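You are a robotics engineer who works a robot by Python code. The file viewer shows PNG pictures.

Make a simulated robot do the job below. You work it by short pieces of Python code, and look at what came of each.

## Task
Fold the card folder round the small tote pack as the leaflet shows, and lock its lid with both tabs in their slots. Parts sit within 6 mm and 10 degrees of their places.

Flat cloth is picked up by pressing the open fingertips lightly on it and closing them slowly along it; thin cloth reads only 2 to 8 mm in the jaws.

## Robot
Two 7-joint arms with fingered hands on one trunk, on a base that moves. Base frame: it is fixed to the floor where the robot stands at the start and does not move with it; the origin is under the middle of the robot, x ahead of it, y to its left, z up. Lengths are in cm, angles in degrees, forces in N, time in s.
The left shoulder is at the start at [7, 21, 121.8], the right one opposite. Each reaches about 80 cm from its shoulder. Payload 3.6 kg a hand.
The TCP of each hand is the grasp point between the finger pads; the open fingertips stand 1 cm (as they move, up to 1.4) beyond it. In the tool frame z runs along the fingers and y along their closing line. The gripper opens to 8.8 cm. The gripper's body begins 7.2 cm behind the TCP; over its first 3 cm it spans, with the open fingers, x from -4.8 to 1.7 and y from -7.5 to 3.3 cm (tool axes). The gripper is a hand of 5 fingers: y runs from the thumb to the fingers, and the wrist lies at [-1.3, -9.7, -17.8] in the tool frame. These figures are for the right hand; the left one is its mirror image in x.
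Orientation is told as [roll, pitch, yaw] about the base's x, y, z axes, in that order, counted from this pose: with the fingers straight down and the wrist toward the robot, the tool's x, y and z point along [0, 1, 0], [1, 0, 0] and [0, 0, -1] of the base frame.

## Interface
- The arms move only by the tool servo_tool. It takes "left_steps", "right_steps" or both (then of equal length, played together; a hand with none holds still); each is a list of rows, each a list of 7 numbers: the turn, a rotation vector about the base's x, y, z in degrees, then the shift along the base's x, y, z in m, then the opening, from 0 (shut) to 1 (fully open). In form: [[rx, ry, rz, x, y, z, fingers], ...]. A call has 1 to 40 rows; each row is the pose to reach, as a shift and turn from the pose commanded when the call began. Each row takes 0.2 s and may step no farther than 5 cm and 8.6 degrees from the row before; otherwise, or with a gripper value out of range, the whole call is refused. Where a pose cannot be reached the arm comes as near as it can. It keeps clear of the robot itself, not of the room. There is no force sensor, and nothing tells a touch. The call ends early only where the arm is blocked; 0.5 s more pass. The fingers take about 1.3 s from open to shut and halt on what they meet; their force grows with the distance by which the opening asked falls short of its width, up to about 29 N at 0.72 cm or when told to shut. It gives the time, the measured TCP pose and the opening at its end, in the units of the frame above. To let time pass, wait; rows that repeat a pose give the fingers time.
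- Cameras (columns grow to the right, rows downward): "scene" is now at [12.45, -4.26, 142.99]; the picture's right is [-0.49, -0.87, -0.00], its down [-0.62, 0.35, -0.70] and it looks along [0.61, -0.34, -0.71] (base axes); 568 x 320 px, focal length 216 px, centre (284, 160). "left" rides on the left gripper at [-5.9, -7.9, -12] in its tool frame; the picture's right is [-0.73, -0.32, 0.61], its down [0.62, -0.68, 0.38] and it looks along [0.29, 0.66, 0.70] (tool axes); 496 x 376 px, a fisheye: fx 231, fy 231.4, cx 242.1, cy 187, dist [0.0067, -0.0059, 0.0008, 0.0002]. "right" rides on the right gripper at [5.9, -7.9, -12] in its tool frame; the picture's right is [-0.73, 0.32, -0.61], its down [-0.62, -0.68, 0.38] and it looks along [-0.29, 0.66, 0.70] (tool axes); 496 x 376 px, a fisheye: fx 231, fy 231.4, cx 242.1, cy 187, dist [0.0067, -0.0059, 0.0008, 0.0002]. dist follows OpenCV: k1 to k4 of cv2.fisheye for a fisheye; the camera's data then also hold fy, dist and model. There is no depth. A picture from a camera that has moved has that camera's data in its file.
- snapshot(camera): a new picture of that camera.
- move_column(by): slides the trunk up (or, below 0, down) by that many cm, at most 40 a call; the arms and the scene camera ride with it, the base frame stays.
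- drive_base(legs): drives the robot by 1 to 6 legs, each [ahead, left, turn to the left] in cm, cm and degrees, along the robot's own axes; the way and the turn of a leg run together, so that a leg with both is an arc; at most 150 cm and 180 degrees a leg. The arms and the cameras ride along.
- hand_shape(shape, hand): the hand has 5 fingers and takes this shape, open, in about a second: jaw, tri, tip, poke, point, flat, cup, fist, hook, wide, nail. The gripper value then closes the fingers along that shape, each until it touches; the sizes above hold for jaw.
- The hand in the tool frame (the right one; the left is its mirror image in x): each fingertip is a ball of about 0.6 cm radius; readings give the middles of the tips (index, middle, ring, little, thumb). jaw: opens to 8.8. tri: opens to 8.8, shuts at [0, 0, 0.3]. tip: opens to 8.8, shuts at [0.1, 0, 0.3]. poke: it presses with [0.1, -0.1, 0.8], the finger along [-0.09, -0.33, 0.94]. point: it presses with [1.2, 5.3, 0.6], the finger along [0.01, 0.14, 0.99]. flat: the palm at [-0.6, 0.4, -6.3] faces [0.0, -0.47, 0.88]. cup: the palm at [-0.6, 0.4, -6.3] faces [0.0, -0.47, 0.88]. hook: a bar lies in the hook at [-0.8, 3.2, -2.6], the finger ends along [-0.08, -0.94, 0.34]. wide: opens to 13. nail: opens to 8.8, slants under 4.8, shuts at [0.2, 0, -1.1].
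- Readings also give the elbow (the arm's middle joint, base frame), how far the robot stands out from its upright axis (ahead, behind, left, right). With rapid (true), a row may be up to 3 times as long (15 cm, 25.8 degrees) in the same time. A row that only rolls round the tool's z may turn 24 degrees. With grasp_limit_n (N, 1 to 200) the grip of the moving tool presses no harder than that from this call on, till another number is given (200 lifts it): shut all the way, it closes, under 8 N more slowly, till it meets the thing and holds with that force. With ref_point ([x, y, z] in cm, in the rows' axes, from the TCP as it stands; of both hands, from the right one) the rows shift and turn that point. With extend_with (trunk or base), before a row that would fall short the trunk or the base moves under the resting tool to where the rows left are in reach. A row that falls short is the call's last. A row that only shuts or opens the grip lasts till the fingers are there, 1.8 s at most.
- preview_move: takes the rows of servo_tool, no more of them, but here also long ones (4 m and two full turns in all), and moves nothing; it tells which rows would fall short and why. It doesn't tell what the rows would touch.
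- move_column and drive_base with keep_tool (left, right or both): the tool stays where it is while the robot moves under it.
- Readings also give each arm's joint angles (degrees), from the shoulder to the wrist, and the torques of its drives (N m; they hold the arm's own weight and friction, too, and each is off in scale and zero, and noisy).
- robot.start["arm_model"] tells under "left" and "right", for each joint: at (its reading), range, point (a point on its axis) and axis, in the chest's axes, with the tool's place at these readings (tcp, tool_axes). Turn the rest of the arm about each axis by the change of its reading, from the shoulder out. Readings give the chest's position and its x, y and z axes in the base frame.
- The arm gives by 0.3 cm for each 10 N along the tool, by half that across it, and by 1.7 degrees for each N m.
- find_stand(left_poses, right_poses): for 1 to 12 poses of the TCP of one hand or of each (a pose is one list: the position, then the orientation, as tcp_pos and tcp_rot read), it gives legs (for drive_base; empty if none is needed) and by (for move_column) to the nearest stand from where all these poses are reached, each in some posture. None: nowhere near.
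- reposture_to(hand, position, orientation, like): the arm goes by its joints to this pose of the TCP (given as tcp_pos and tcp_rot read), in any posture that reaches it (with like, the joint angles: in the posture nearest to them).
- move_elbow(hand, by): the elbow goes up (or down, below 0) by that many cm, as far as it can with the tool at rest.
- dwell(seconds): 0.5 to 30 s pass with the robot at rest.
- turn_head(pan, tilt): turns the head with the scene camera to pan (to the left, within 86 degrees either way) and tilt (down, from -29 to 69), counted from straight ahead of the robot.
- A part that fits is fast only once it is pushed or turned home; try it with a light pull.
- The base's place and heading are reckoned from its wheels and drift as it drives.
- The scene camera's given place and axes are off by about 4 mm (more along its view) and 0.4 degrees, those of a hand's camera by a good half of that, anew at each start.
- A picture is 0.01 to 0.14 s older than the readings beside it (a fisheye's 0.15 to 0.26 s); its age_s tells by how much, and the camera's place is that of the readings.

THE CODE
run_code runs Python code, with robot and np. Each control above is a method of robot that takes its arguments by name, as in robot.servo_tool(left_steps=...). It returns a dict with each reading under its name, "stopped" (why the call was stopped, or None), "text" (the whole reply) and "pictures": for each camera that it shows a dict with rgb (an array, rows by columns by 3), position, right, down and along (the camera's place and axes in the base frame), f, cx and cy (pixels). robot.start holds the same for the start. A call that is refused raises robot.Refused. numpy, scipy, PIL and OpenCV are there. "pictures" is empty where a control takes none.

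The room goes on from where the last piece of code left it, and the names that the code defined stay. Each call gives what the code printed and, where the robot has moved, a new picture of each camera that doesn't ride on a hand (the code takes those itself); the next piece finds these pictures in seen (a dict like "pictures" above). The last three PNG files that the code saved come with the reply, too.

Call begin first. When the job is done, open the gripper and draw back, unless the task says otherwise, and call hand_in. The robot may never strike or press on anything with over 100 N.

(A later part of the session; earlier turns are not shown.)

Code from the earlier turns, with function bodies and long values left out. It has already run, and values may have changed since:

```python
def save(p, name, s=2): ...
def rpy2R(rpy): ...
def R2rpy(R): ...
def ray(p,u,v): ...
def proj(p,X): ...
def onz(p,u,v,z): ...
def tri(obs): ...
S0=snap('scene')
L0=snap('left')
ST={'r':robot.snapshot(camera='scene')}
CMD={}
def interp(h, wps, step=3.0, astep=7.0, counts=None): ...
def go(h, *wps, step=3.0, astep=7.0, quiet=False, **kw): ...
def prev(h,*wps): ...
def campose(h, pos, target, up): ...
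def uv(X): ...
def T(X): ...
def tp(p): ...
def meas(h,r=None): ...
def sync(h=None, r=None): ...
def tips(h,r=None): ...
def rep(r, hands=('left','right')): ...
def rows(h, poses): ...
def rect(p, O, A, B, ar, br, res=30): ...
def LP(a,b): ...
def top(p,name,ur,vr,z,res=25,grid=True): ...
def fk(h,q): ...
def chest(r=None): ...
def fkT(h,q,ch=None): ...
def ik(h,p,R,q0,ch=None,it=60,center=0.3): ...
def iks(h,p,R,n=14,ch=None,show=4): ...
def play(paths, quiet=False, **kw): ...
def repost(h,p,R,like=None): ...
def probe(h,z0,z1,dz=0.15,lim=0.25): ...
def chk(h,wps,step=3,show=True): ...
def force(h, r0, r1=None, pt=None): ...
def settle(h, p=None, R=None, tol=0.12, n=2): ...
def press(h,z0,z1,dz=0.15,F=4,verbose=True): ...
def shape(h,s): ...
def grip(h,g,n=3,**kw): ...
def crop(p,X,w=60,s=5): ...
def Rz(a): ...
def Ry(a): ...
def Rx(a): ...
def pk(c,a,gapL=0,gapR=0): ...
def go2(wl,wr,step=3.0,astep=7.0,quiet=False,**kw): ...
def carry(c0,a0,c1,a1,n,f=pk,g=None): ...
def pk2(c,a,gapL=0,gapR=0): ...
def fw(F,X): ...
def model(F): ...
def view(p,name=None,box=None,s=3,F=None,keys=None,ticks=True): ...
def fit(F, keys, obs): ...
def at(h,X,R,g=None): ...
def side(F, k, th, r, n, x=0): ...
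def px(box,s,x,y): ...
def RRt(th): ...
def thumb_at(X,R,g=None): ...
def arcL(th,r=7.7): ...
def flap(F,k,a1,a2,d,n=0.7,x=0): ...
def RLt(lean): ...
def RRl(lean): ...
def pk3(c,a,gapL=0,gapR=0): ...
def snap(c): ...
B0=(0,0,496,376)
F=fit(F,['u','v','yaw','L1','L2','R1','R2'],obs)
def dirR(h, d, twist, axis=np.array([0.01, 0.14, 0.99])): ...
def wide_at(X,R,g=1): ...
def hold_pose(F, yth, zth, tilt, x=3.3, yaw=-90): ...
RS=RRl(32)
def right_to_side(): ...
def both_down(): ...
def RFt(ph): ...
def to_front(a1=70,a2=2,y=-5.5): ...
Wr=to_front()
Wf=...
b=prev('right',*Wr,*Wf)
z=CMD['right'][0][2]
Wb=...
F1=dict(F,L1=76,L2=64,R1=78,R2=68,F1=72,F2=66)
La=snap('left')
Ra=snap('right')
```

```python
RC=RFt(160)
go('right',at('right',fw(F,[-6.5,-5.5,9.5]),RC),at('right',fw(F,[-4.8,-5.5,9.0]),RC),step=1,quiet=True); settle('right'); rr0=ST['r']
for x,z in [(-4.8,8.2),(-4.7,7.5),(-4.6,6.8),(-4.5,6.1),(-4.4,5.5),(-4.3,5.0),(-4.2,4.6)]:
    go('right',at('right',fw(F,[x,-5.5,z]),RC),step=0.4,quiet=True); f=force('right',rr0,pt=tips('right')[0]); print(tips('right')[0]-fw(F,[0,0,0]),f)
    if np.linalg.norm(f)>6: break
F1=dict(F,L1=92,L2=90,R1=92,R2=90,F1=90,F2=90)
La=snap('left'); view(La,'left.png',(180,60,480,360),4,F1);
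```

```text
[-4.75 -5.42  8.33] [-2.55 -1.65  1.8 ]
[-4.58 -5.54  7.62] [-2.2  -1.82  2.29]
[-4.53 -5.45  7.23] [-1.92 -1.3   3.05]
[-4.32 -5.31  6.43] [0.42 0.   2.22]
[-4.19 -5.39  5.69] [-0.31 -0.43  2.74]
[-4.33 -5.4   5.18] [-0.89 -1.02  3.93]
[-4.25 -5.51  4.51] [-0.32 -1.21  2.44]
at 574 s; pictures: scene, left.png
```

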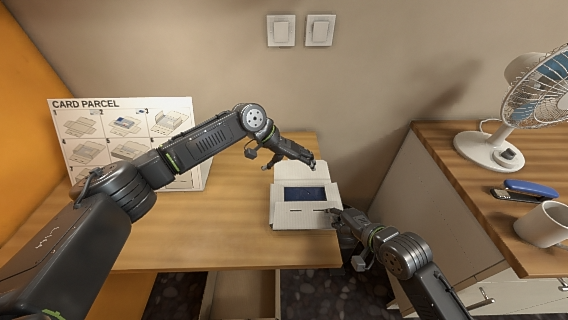

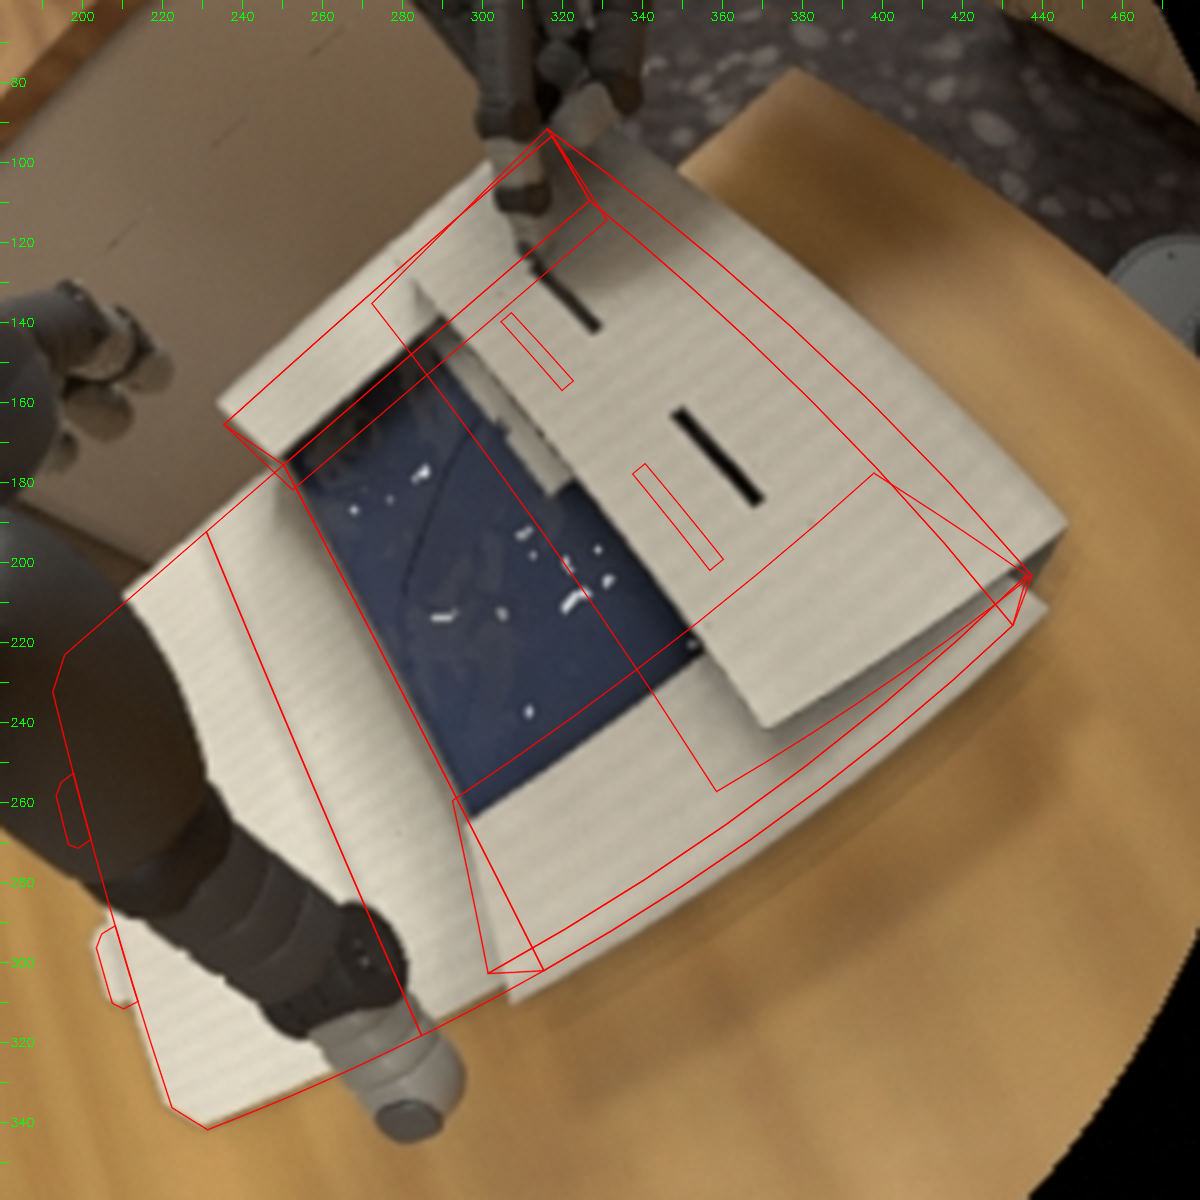

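```python
go('right',at('right',fw(F,[-4.5,-5.5,6]),RC),at('right',fw(F,[-5,-5.5,10]),RC),step=0.6,quiet=True)
F1=dict(F,L1=75,L2=75,R1=78,R2=72,F1=70,F2=84)
La=snap('left'); Ra=snap('right'); bx=(180,60,480,360); view(La,'left.png',bx,4,F1); view(Ra,'right.png',None,2,F1,['Fw','Ff','SL','SR']);
```

```text
at 576 s; pictures: scene, left.png, right.png
```

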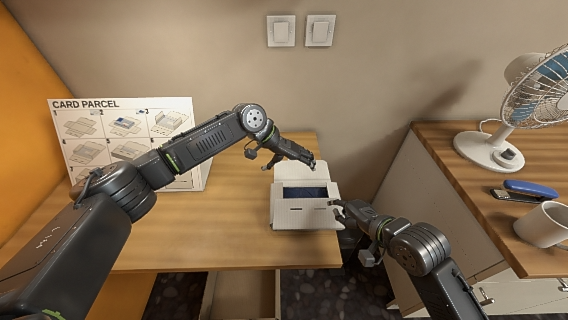

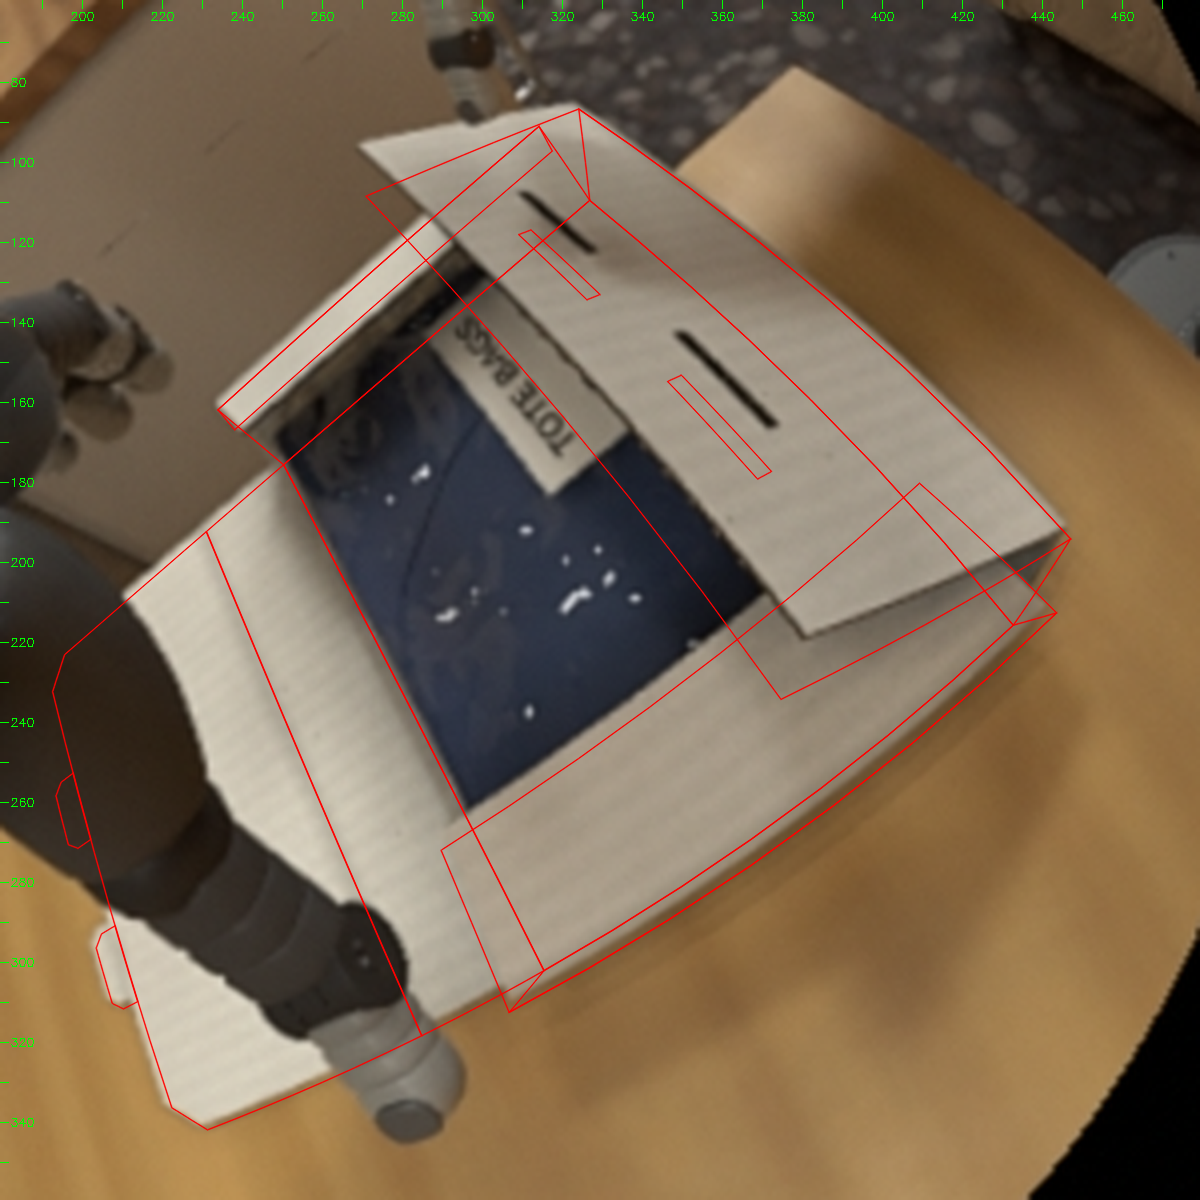

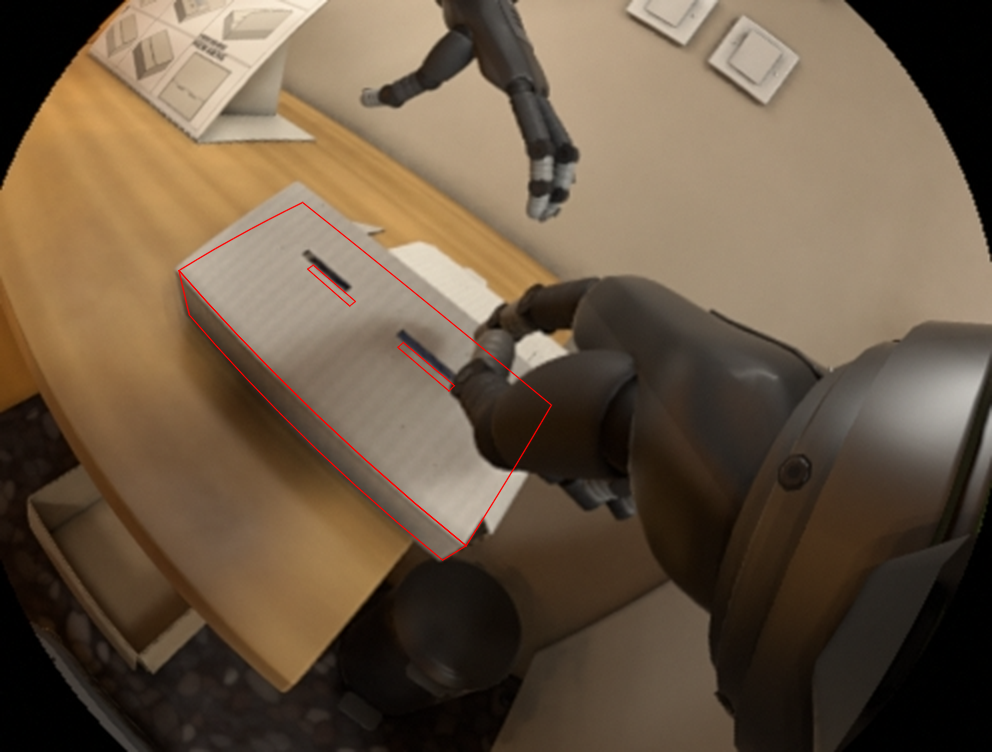

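```python
F.update(L1=76,L2=68,R1=78,R2=72,F1=69,F2=75)
go('right',at('right',fw(F,[0,-12,16]),RC),quiet=True)
r=robot.turn_head(pan=-35,tilt=45); S3=snap('scene'); save(S3,'a.png',3)
r=robot.turn_head(pan=0,tilt=62); S4=snap('scene'); save(S4,'b.png',2)
r=robot.turn_head(pan=0,tilt=47)
S0t=tp(S0)
print(S3['position'])
```

```text
[ 34.62 -41.11 144.06]
at 582 s; pictures: scene, a.png, b.png
```

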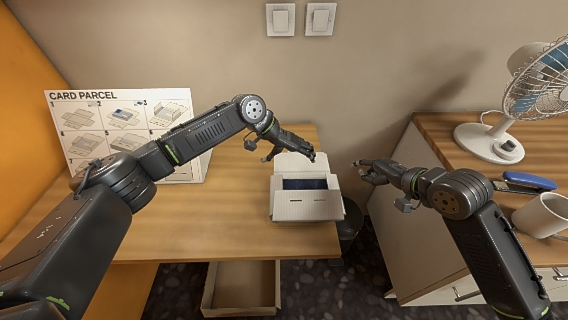

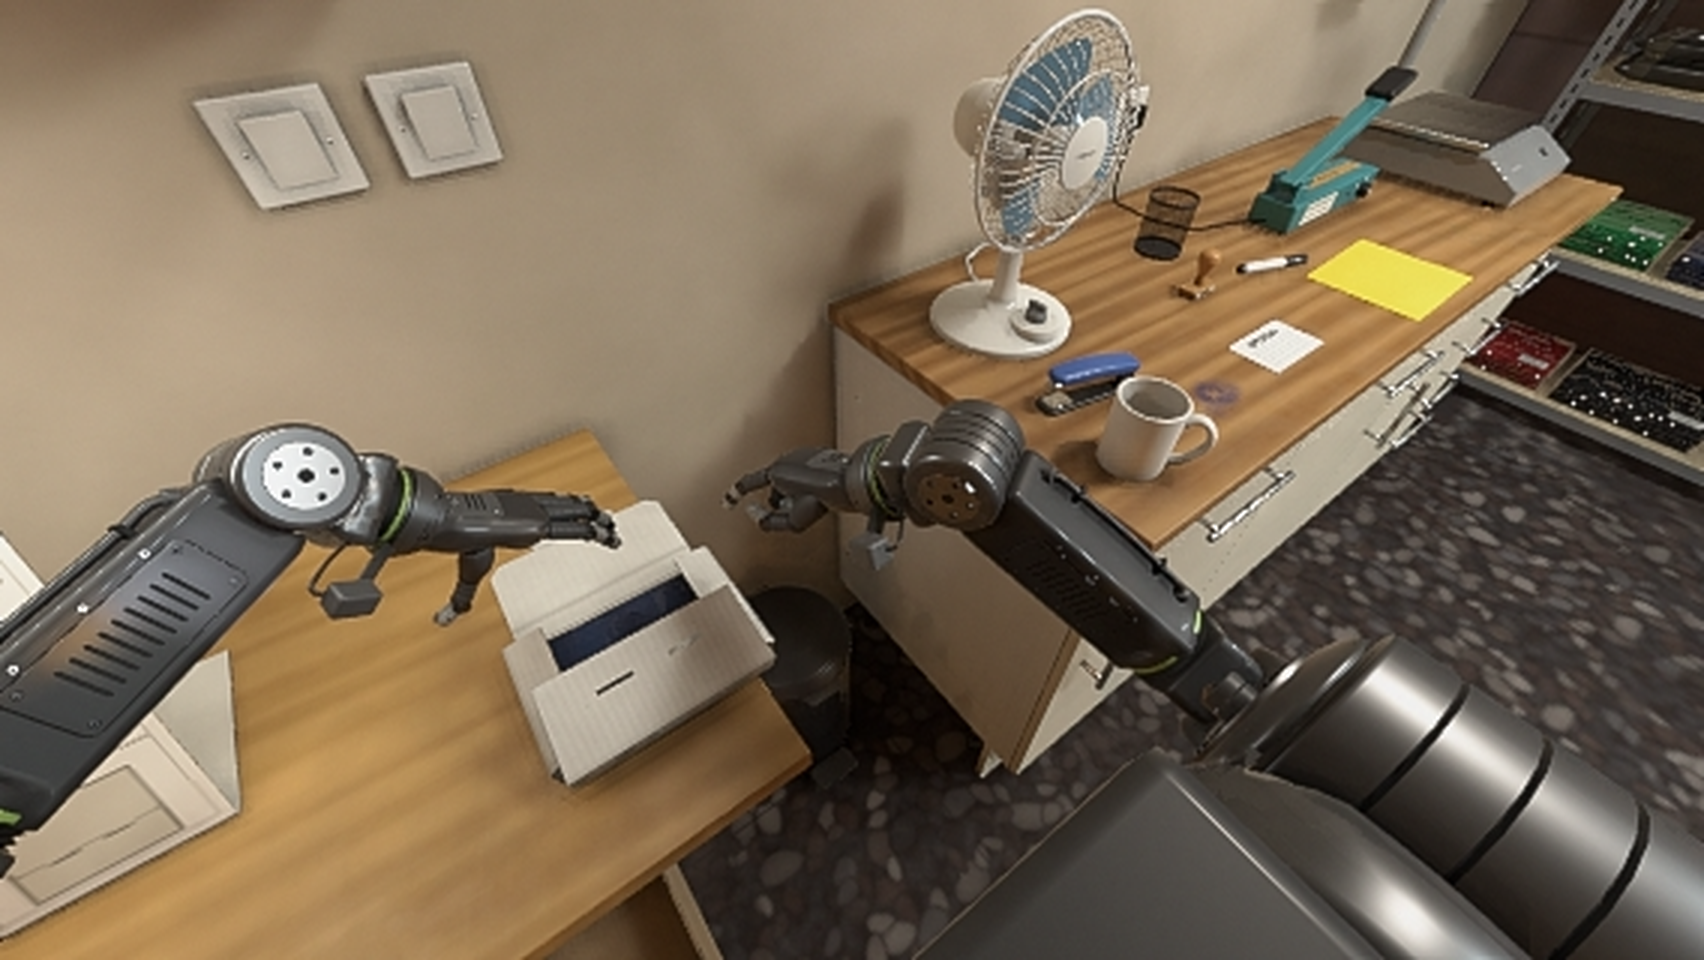

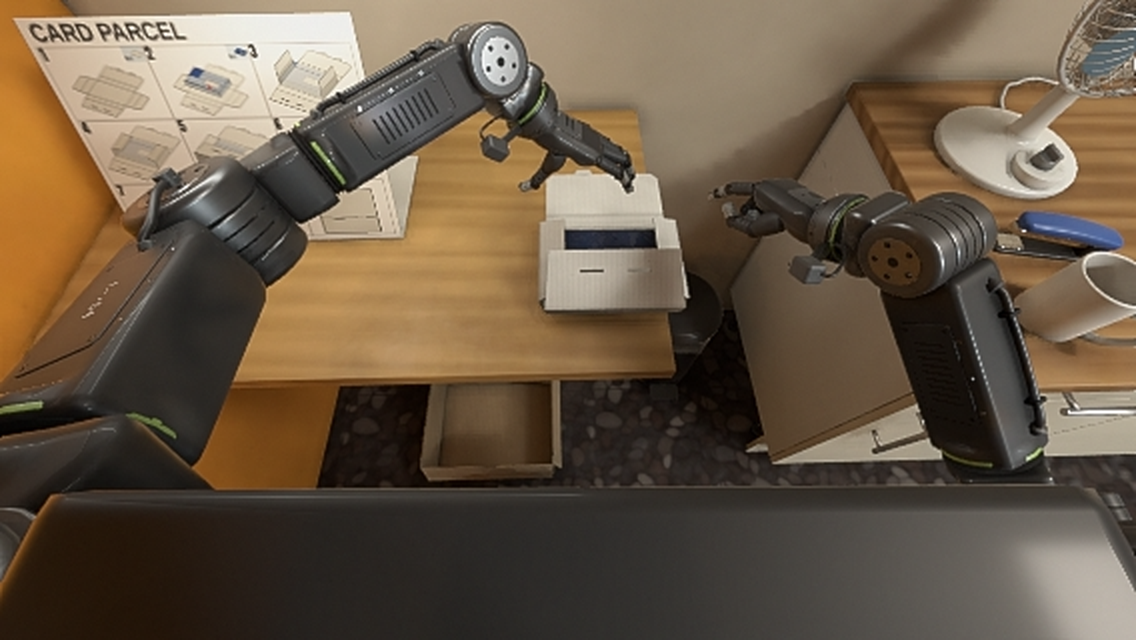

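```python
print('cab corner',tri([(S0t,1620/3,497/3),(S3,1157/3,545/3)]))
for nm,(a,b) in {'mug base':(1135,465),'fan base':(1000,320),'cab back':(830,305)}.items(): print(nm,onz(S3,a/3,b/3,92))
print('carton',onz(S4,428/2,480/2,0),onz(S4,553/2,478/2,0),onz(S4,420/2,466/2,12),onz(S4,562/2,464/2,12))
print('base plate',[onz(Lb0,a/2,b/2,z) for Lb0 in [tp(L0)] for a,b in [(880,668)] for z in (15,25)])
ch=chest()
for d in ([0,0,0],[2,-5,-5],[2,-5,-8]):
    c2=(ch[0]+d,ch[1]); print(d)
    R=Rx(55)@rpy2R([0,0,10]); iks('right',at('right',[88.5,-51.9,83.8],R)[0],R,n=8,ch=c2,show=2)
```

```text
cab corner (array([ 52.31, -93.94,  88.41]), [array([3.5, 1.2]), array([-2.9, -0.6])])
mug base [ 59.32 -99.    92.  ]
fan base [  90.79 -108.38   92.  ]
cab back [109.01 -90.03  92.  ]
carton [53.    6.74  0.  ] [ 53.27 -32.09   0.  ] [55.26  5.95 12.  ] [ 55.48 -35.03  12.  ]
base plate [array([23.3, -9.6, 15. ]), array([25.67, -8.13, 25.  ])]
[0, 0, 0]
   q [ 32.  23. -24.  48. 106. -47. -30.] margin 34 elbow [ 47. -68. 100.] wrist [ 74. -69.  90.]
   q [  67.   33. -123.   48. -135.  -38.  -79.] margin 24 elbow [ 54. -72. 111.] wrist [ 74. -69.  90.]
[2, -5, -5]
   q [ 31.  34. -42.  73. 106. -31.  -8.] margin 50 elbow [ 47. -78.  96.] wrist [ 74. -69.  90.]
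   q [ 22.  17. -11.  73.  79. -51.  -7.] margin 30 elbow [ 45. -71.  92.] wrist [ 74. -69.  90.]
[2, -5, -8]
   q [ 36.  39. -49.  78. 107. -28.  -1.] margin 53 elbow [ 48. -80.  96.] wrist [ 74. -69.  90.]
   q [ 23.  21. -15.  78.  79. -50.   0.] margin 31 elbow [ 45. -73.  89.] wrist [ 74. -69.  90.]
at 582 s; pictures: none, as the robot has not moved
```

```python
go('left',(CMD['left'][0]+[-2,2,7],None,None),quiet=True)
shape('left','poke'); shape('right','poke')
go('right',([78,-60,103],rpy2R([40,0,0]),1),quiet=True)
r=robot.move_column(by=-5); ST['r']=r; r=robot.dwell(seconds=0.6); ST['r']=r; sync()
RL=rpy2R([0,0,-85]); RB=rpy2R([60,0,-5])
Wl=[at('left',fw(F,[2,0,13]),RL),at('left',fw(F,[2,0,4.8]),RL)]
Wr=[at('right',[86,-58,93],RB),at('right',[88.5,-56,83.8],RB)]
def lidpt(th): return side(F,'B',th,8.5,1.38-0.63*min(1,th/45),x=-9.0+0.9*np.clip((th-14)/12,0,1))
Wf=[at('right',lidpt(th),RB) for th in np.arange(0,91,6)]
chk('right',Wr+Wf[::5]); a=prev('left',*Wl); b=prev('right',*Wr,*Wf)
if 'every row' in a['text'] and 'every row' in b['text']:
    go('left',*Wl,quiet=True); settle('left')
    z=CMD['left'][0][2]-(tips('left')[0][2]-88.6); rl0=press('left',z+0.4,z-0.9,dz=0.2,F=7,verbose=False); print(force('left',rl0),tips('left')[0])
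    go('right',*Wr); settle('right'); print(tips('right'))
    view(snap('right'),'right.png',None,2,F)
```

```text
3 [ 85.98 -58.25  92.97] [60.  0. -5.] e 0.00 margin 33 [ 34.  37. -22.  74.  91. -48.  18.] elb [ 46. -75.  99.] wr [ 75. -73. 101.]
   7 [ 88.48 -56.25  83.77] [60.  0. -5.] e 0.00 margin 34 [ 37.  24. -19.  51.  94. -47.  -4.] elb [ 49. -69.  97.] wr [ 77. -71.  92.]
   9 [ 88.51 -52.16  83.77] [60.  0. -5.] e 0.00 margin 37 [ 36.  22. -21.  56.  89. -44.   1.] elb [ 49. -68.  96.] wr [ 77. -67.  92.]
   11 [ 87.84 -51.27  88.57] [60.  0. -5.] e 0.00 margin 38 [ 35.  26. -24.  68.  83. -43.  17.] elb [ 48. -70.  96.] wr [ 77. -66.  96.]
   13 [ 84.9  -51.28  92.14] [60.  0. -5.] e 0.00 margin 38 [ 32.  33. -26.  83.  79. -43.  30.] elb [ 46. -73.  97.] wr [ 74. -66. 100.]
   15 [ 80.75 -51.3   93.65] [60.  0. -5.] e 0.00 margin 40 [ 26.  40. -25.  96.  76. -41.  40.] elb [ 42. -76.  97.] wr [ 70. -66. 101.]
every row is in reach
left fingertips at the last pose, as now bent (base frame): [[52.7, -68.1, 89.8], [53.8, -68.0, 94.0], [55.1, -68.1, 94.7], [56.1, -68.3, 95.2], [52.4, -67.6, 93.6]]
every row is in reach
right fingertips at the last pose, as now bent (base frame): [[55.3, -77.7, 93.8], [53.1, -81.2, 95.0], [52.3, -82.2, 94.3], [51.7, -83.1, 93.6], [53.6, -80.2, 95.9]]
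[ 0.72 -1.65  8.1 ] [ 74.66 -42.8   88.53]
t=599.8 stopped=None chestz=117.8
  right pos [ 88.28 -56.13  83.79] rpy [60.  -0.1 -5. ] gap 0.0 | err [-0.2   0.12  0.02] 0.1deg | q [35.2, 19.9, -8.9, 52.5, 83.7, -52.0, -3.9] elbow [ 48. -67.  96.]
[[ 88.55 -55.78  83.81]
 [ 87.84 -59.94  85.1 ]
 [ 87.5  -61.29  84.35]
 [ 87.3  -62.19  83.72]
 [ 88.   -58.83  86.04]]
at 600 s; pictures: scene, right.png
```

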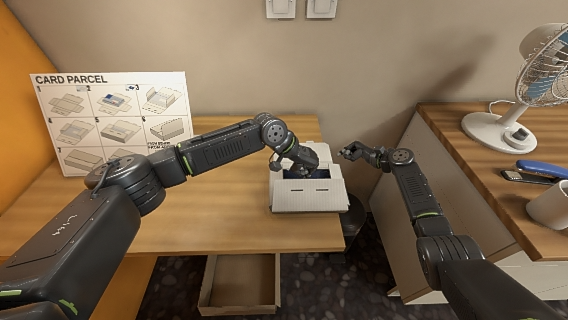

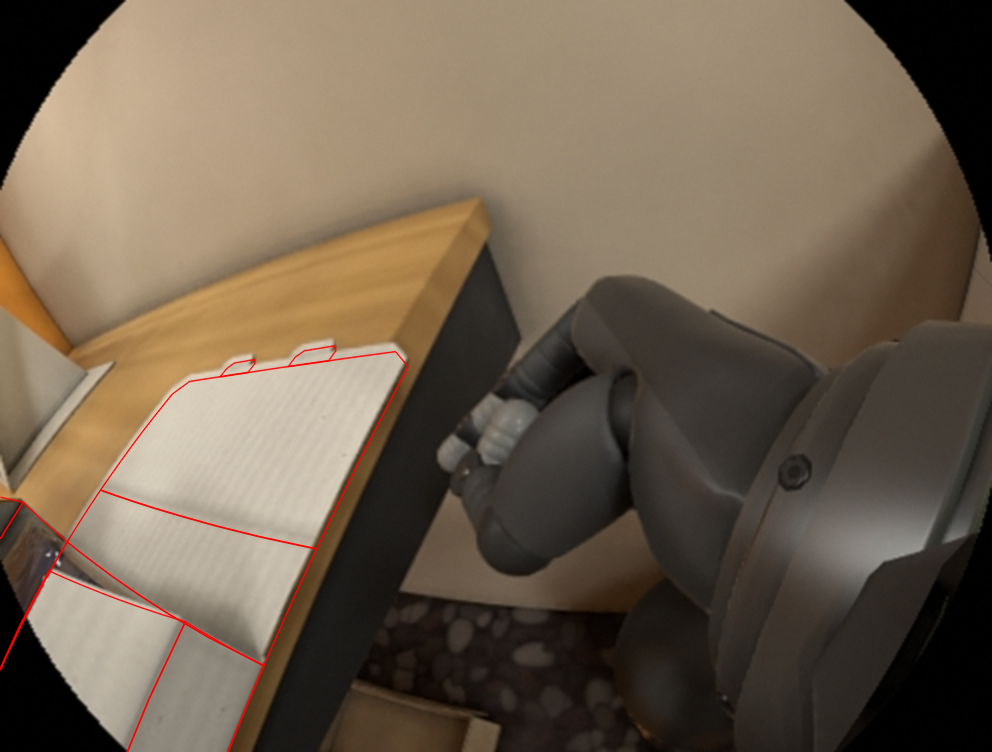

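```python
go('right',at('right',lidpt(0),RB),step=0.8,quiet=True)
go('right',*[at('right',lidpt(th),RB) for th in np.arange(4,33,4)],step=0.7)
view(snap('right'),'right.png',None,2,dict(F,B1=30,B2=12),['Bw','Bf','TL','TR']);
```

```text
t=604.5 stopped=None chestz=117.8
  right pos [ 87.93 -51.28  88.99] rpy [60.1  0.  -5. ] gap 0.0 | err [ 0.22 -0.01  0.13] 0.1deg | q [32.7, 20.1, -13.0, 69.5, 73.5, -50.5, 15.8] elbow [ 47. -67.  95.]
at 604 s; pictures: scene, right.png
```

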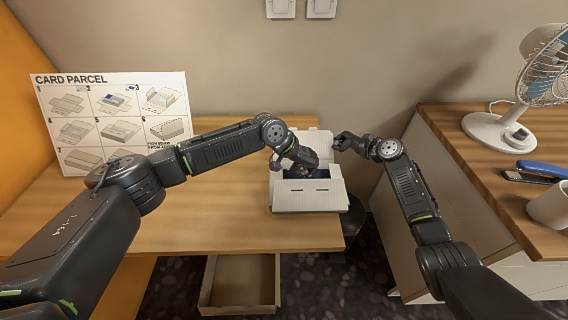

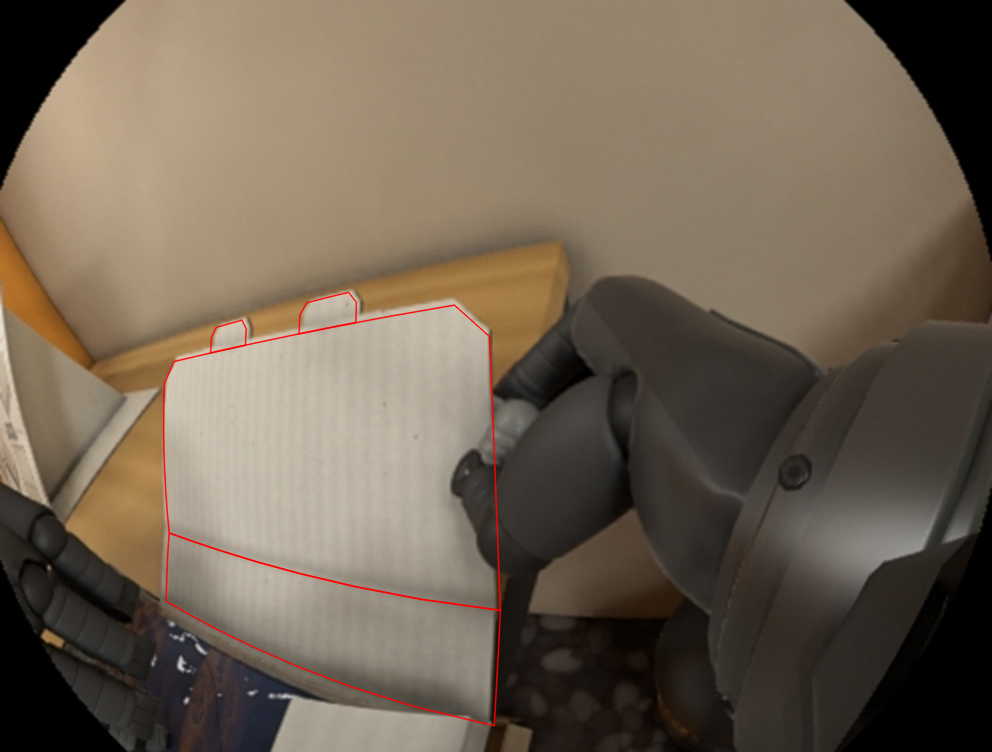

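```python
go('right',*[at('right',lidpt(th),RB) for th in np.arange(36,83,4)],step=0.8)
Ra=snap('right'); view(Ra,'a.png',None,2,dict(F,B1=76,B2=13),['Bw','Bf','TL','TR'])
go('right',*[at('right',lidpt(th),RB) for th in np.arange(76,43,-4)],at('right',lidpt(42)+[0,-4,0],RB),step=0.8,quiet=True)
go('left',at('left',fw(F,[2,0,15]),RL),quiet=True)
Rb=snap('right'); view(Rb,'right.png',None,2,dict(F,B1=52,B2=0),['Bw','Bf','TL','TR']);
```

```text
t=607.4 stopped=None chestz=117.8
  right pos [ 82.42 -51.38  93.5 ] rpy [60.1  0.1 -5.1] gap 0.0 | err [ 0.2  -0.08  0.11] 0.2deg | q [24.2, 27.2, -12.2, 92.0, 68.7, -53.2, 32.6] elbow [ 43. -71.  94.]
at 613 s; pictures: scene, a.png, right.png
```

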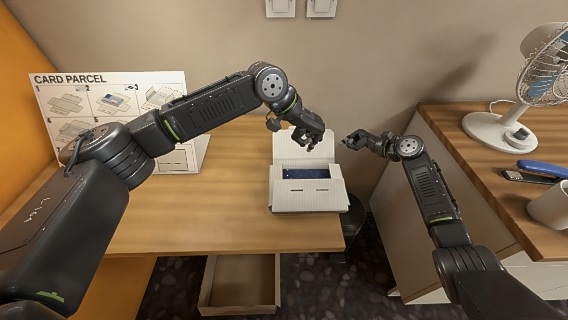

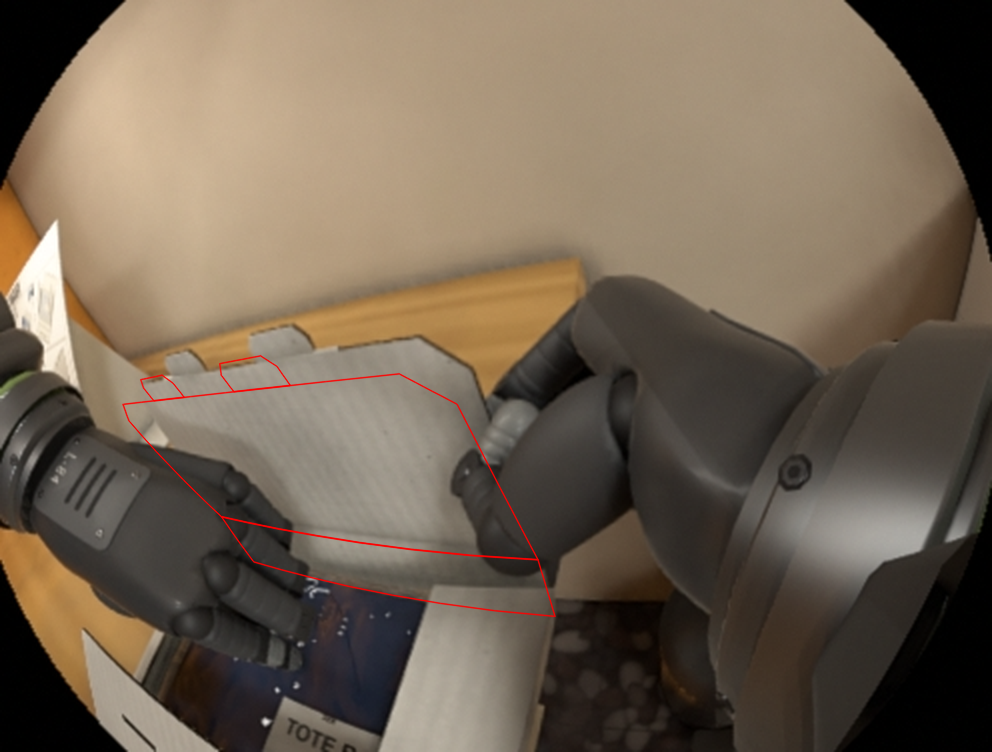

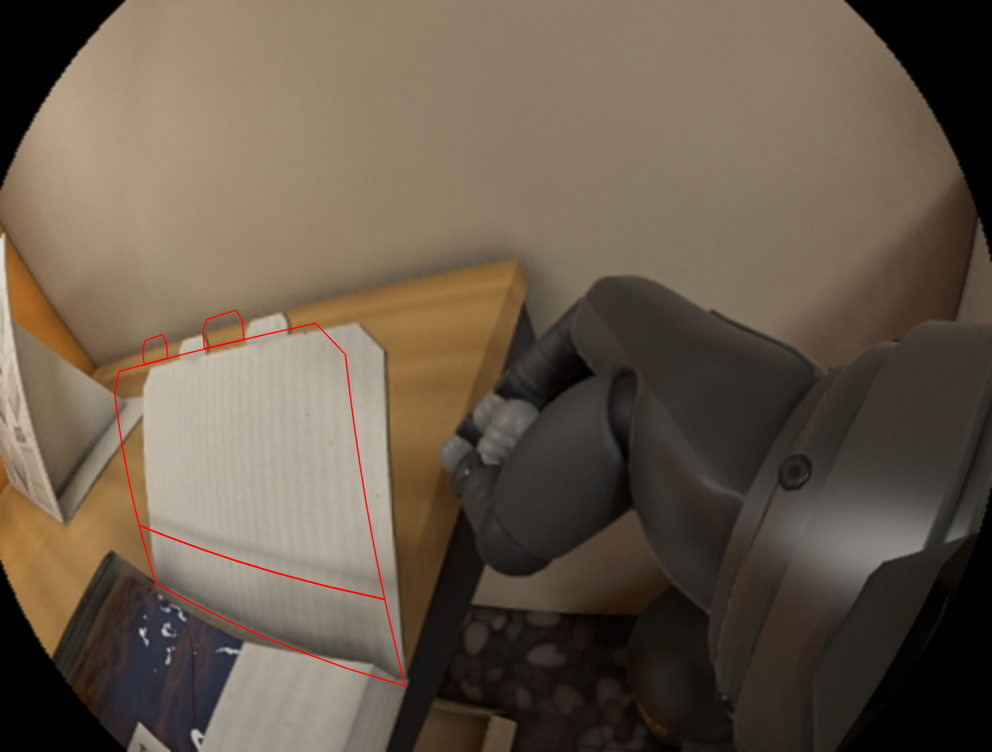

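```python
F=fit(dict(F,B1=42,B2=0),['B1','B2'],[(Rb,'Bf',3,*px(B0,2,358,323)),(Rb,'Bf',4,*px(B0,2,385,350)),(Rb,'Bf',1,*px(B0,2,145,380)),(Rb,'Bf',5,*px(B0,2,395,592))])
RP=Rz(F['yaw'])@rpy2R([-70,0,0])
go('left',(CMD['left'][0]+[-3,10,2],rpy2R([-25,0,-50]),1),quiet=True); shape('left','tri')
PP=fw(F,[7.9,7.3,11.4])
Wl=[(PP+[0,9,4],RP,0.8),(PP+[0,6,1],RP,0.8),(PP,RP,0.8)]
chk('left',Wl); a=prev('left',*Wl)
RT=rpy2R([28,0,0])
chk('right',[at('right',fw(F,[9,-14,14]),RB),at('right',fw(F,[9.5,-3.3,15.5]),RT),at('right',fw(F,[7,3.3,14]),RT)])
print(ST['r']['left_fingertips'])
```

```text
{'B1': 42.4, 'B2': -0.05} res [ 0.   2.7 -0.8  3.1 -1.4  5.5  0.  -0.2]
   8 [ 80.51 -26.66 100.58] [-70.   0.   0.] e 0.00 margin 45 [ 45.  50. -51.  99.  92. -24.  48.] elb [ 46.   7. 104.] wr [ 71. -10. 105.]
   10 [ 80.51 -29.66  97.58] [-70.   0.   0.] e 0.00 margin 46 [ 43.  45. -52.  98.  84. -22.  51.] elb [ 47.   5. 102.] wr [ 71. -13. 102.]
   13 [ 80.51 -35.66  96.58] [-70.   0.   0.] e 0.00 margin 48 [ 42.  36. -53.  96.  65. -24.  65.] elb [ 49.   1. 100.] wr [ 71. -19. 101.]
every row is in reach
left fingertips at the last pose, as now bent (base frame): [[65.3, -65.7, 97.2], [65.6, -65.5, 95.8], [62.3, -58.6, 96.3], [62.5, -57.8, 95.5], [56.2, -61.6, 96.6]]
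   3 [ 81.7  -57.2   99.15] [60.  0. -5.] e 0.00 margin 31 [ 29.  44. -17.  94.  84. -50.  35.] elb [ 43. -78.  99.] wr [ 71. -72. 107.]
   8 [ 82.17 -46.48 100.79] [28.  0.  0.] e 0.00 margin 19 [ 66.  42. -61. 100.  60. -62.  62.] elb [ 52. -76. 109.] wr [ 72. -56. 116.]
   11 [ 79.63 -39.89  99.29] [28.  0.  0.] e 0.00 margin 22 [ 74.  38. -77. 104.  53. -59.  79.] elb [ 55. -74. 112.] wr [ 70. -49. 114.]
[[-0.63, 4.63, 0.35], [0.82, 4.67, 0.32], [2.09, -0.57, -4.57], [3.09, -0.74, -5.08], [0.01, -4.73, 0.24]]
at 616 s; pictures: scene
```

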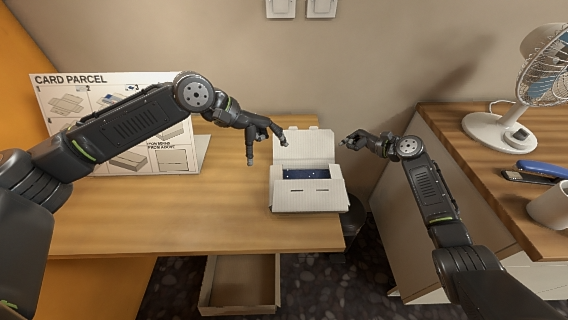

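```python
go('left',Wl[0],quiet=True)
go('right',at('right',lidpt(38)+[0,-3,0],RB),at('right',lidpt(38),RB),*[at('right',lidpt(th),RB) for th in np.arange(42,89,4)],step=0.8,quiet=True)
go('left',Wl[1],quiet=True); settle('left')
La=snap('left'); Ra=snap('right'); F1=dict(F,B1=80,B2=12)
view(La,'left.png',None,2,F1); view(Ra,'right.png',None,2,F1,['Bw','Bf','TL','TR']);
```

```text
at 626 s; pictures: scene, left.png, right.png
```

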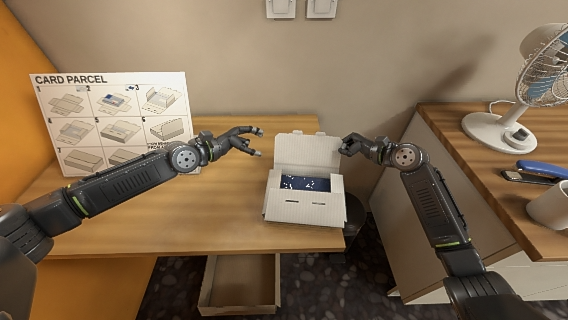

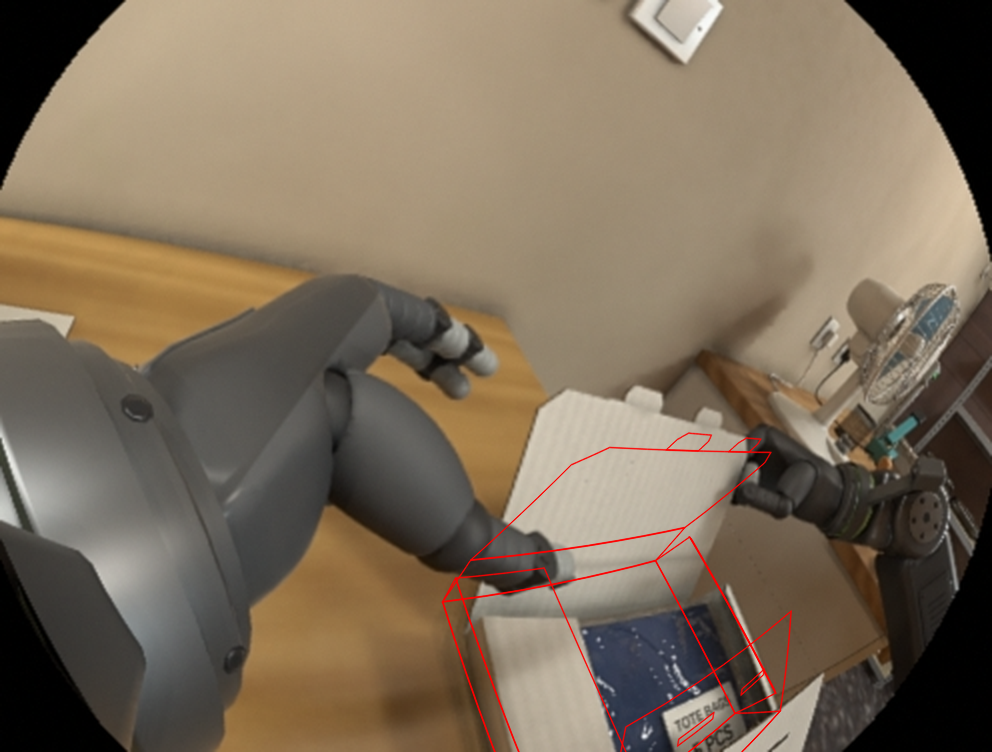

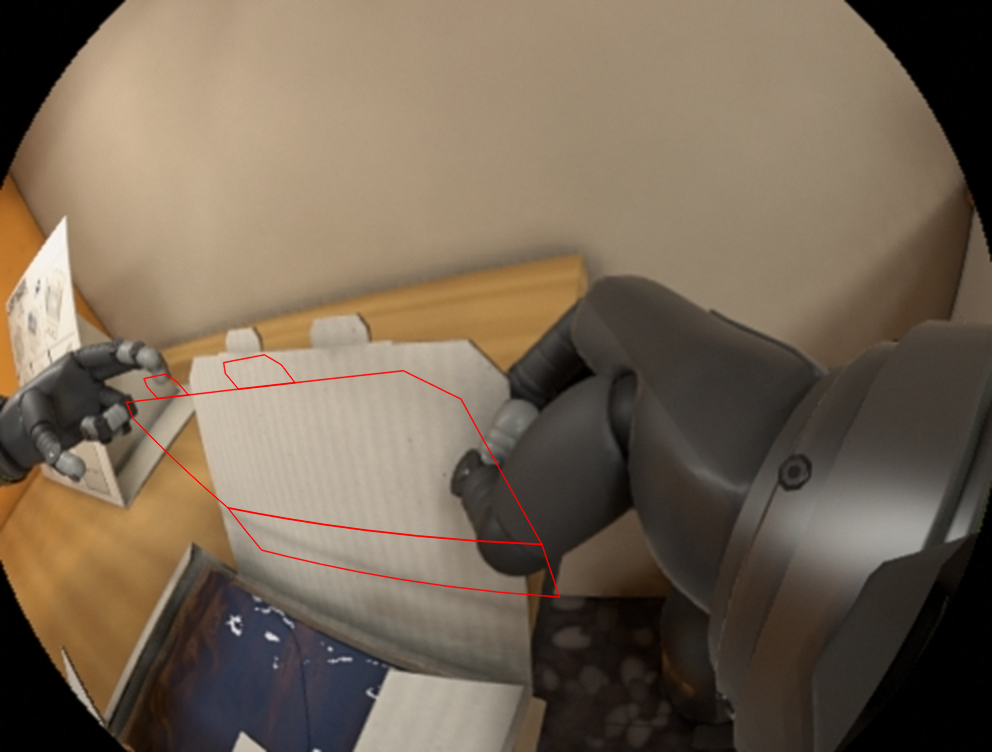

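```python
go('right',at('right',lidpt(80)+[0,-0.5,0],RB),at('right',lidpt(68)+[0,-1,0],RB),at('right',lidpt(60)+[0,-6,0],RB),step=0.8,quiet=True)
go('left',([74,-27,101],rpy2R([-20,0,-10]),0.8),quiet=True)
go('right',([75,-59,99],rpy2R([25,0,10]),1),quiet=True)
F.update(u=69.2,v=-42.3,yaw=-4,B1=45,B2=0)
La=snap('left'); Ra=snap('right'); view(La,'left.png',(196,60,496,376),4,F); view(Ra,'right.png',(0,60,300,376),4,F);
```

```text
at 633 s; pictures: scene, left.png, right.png
```

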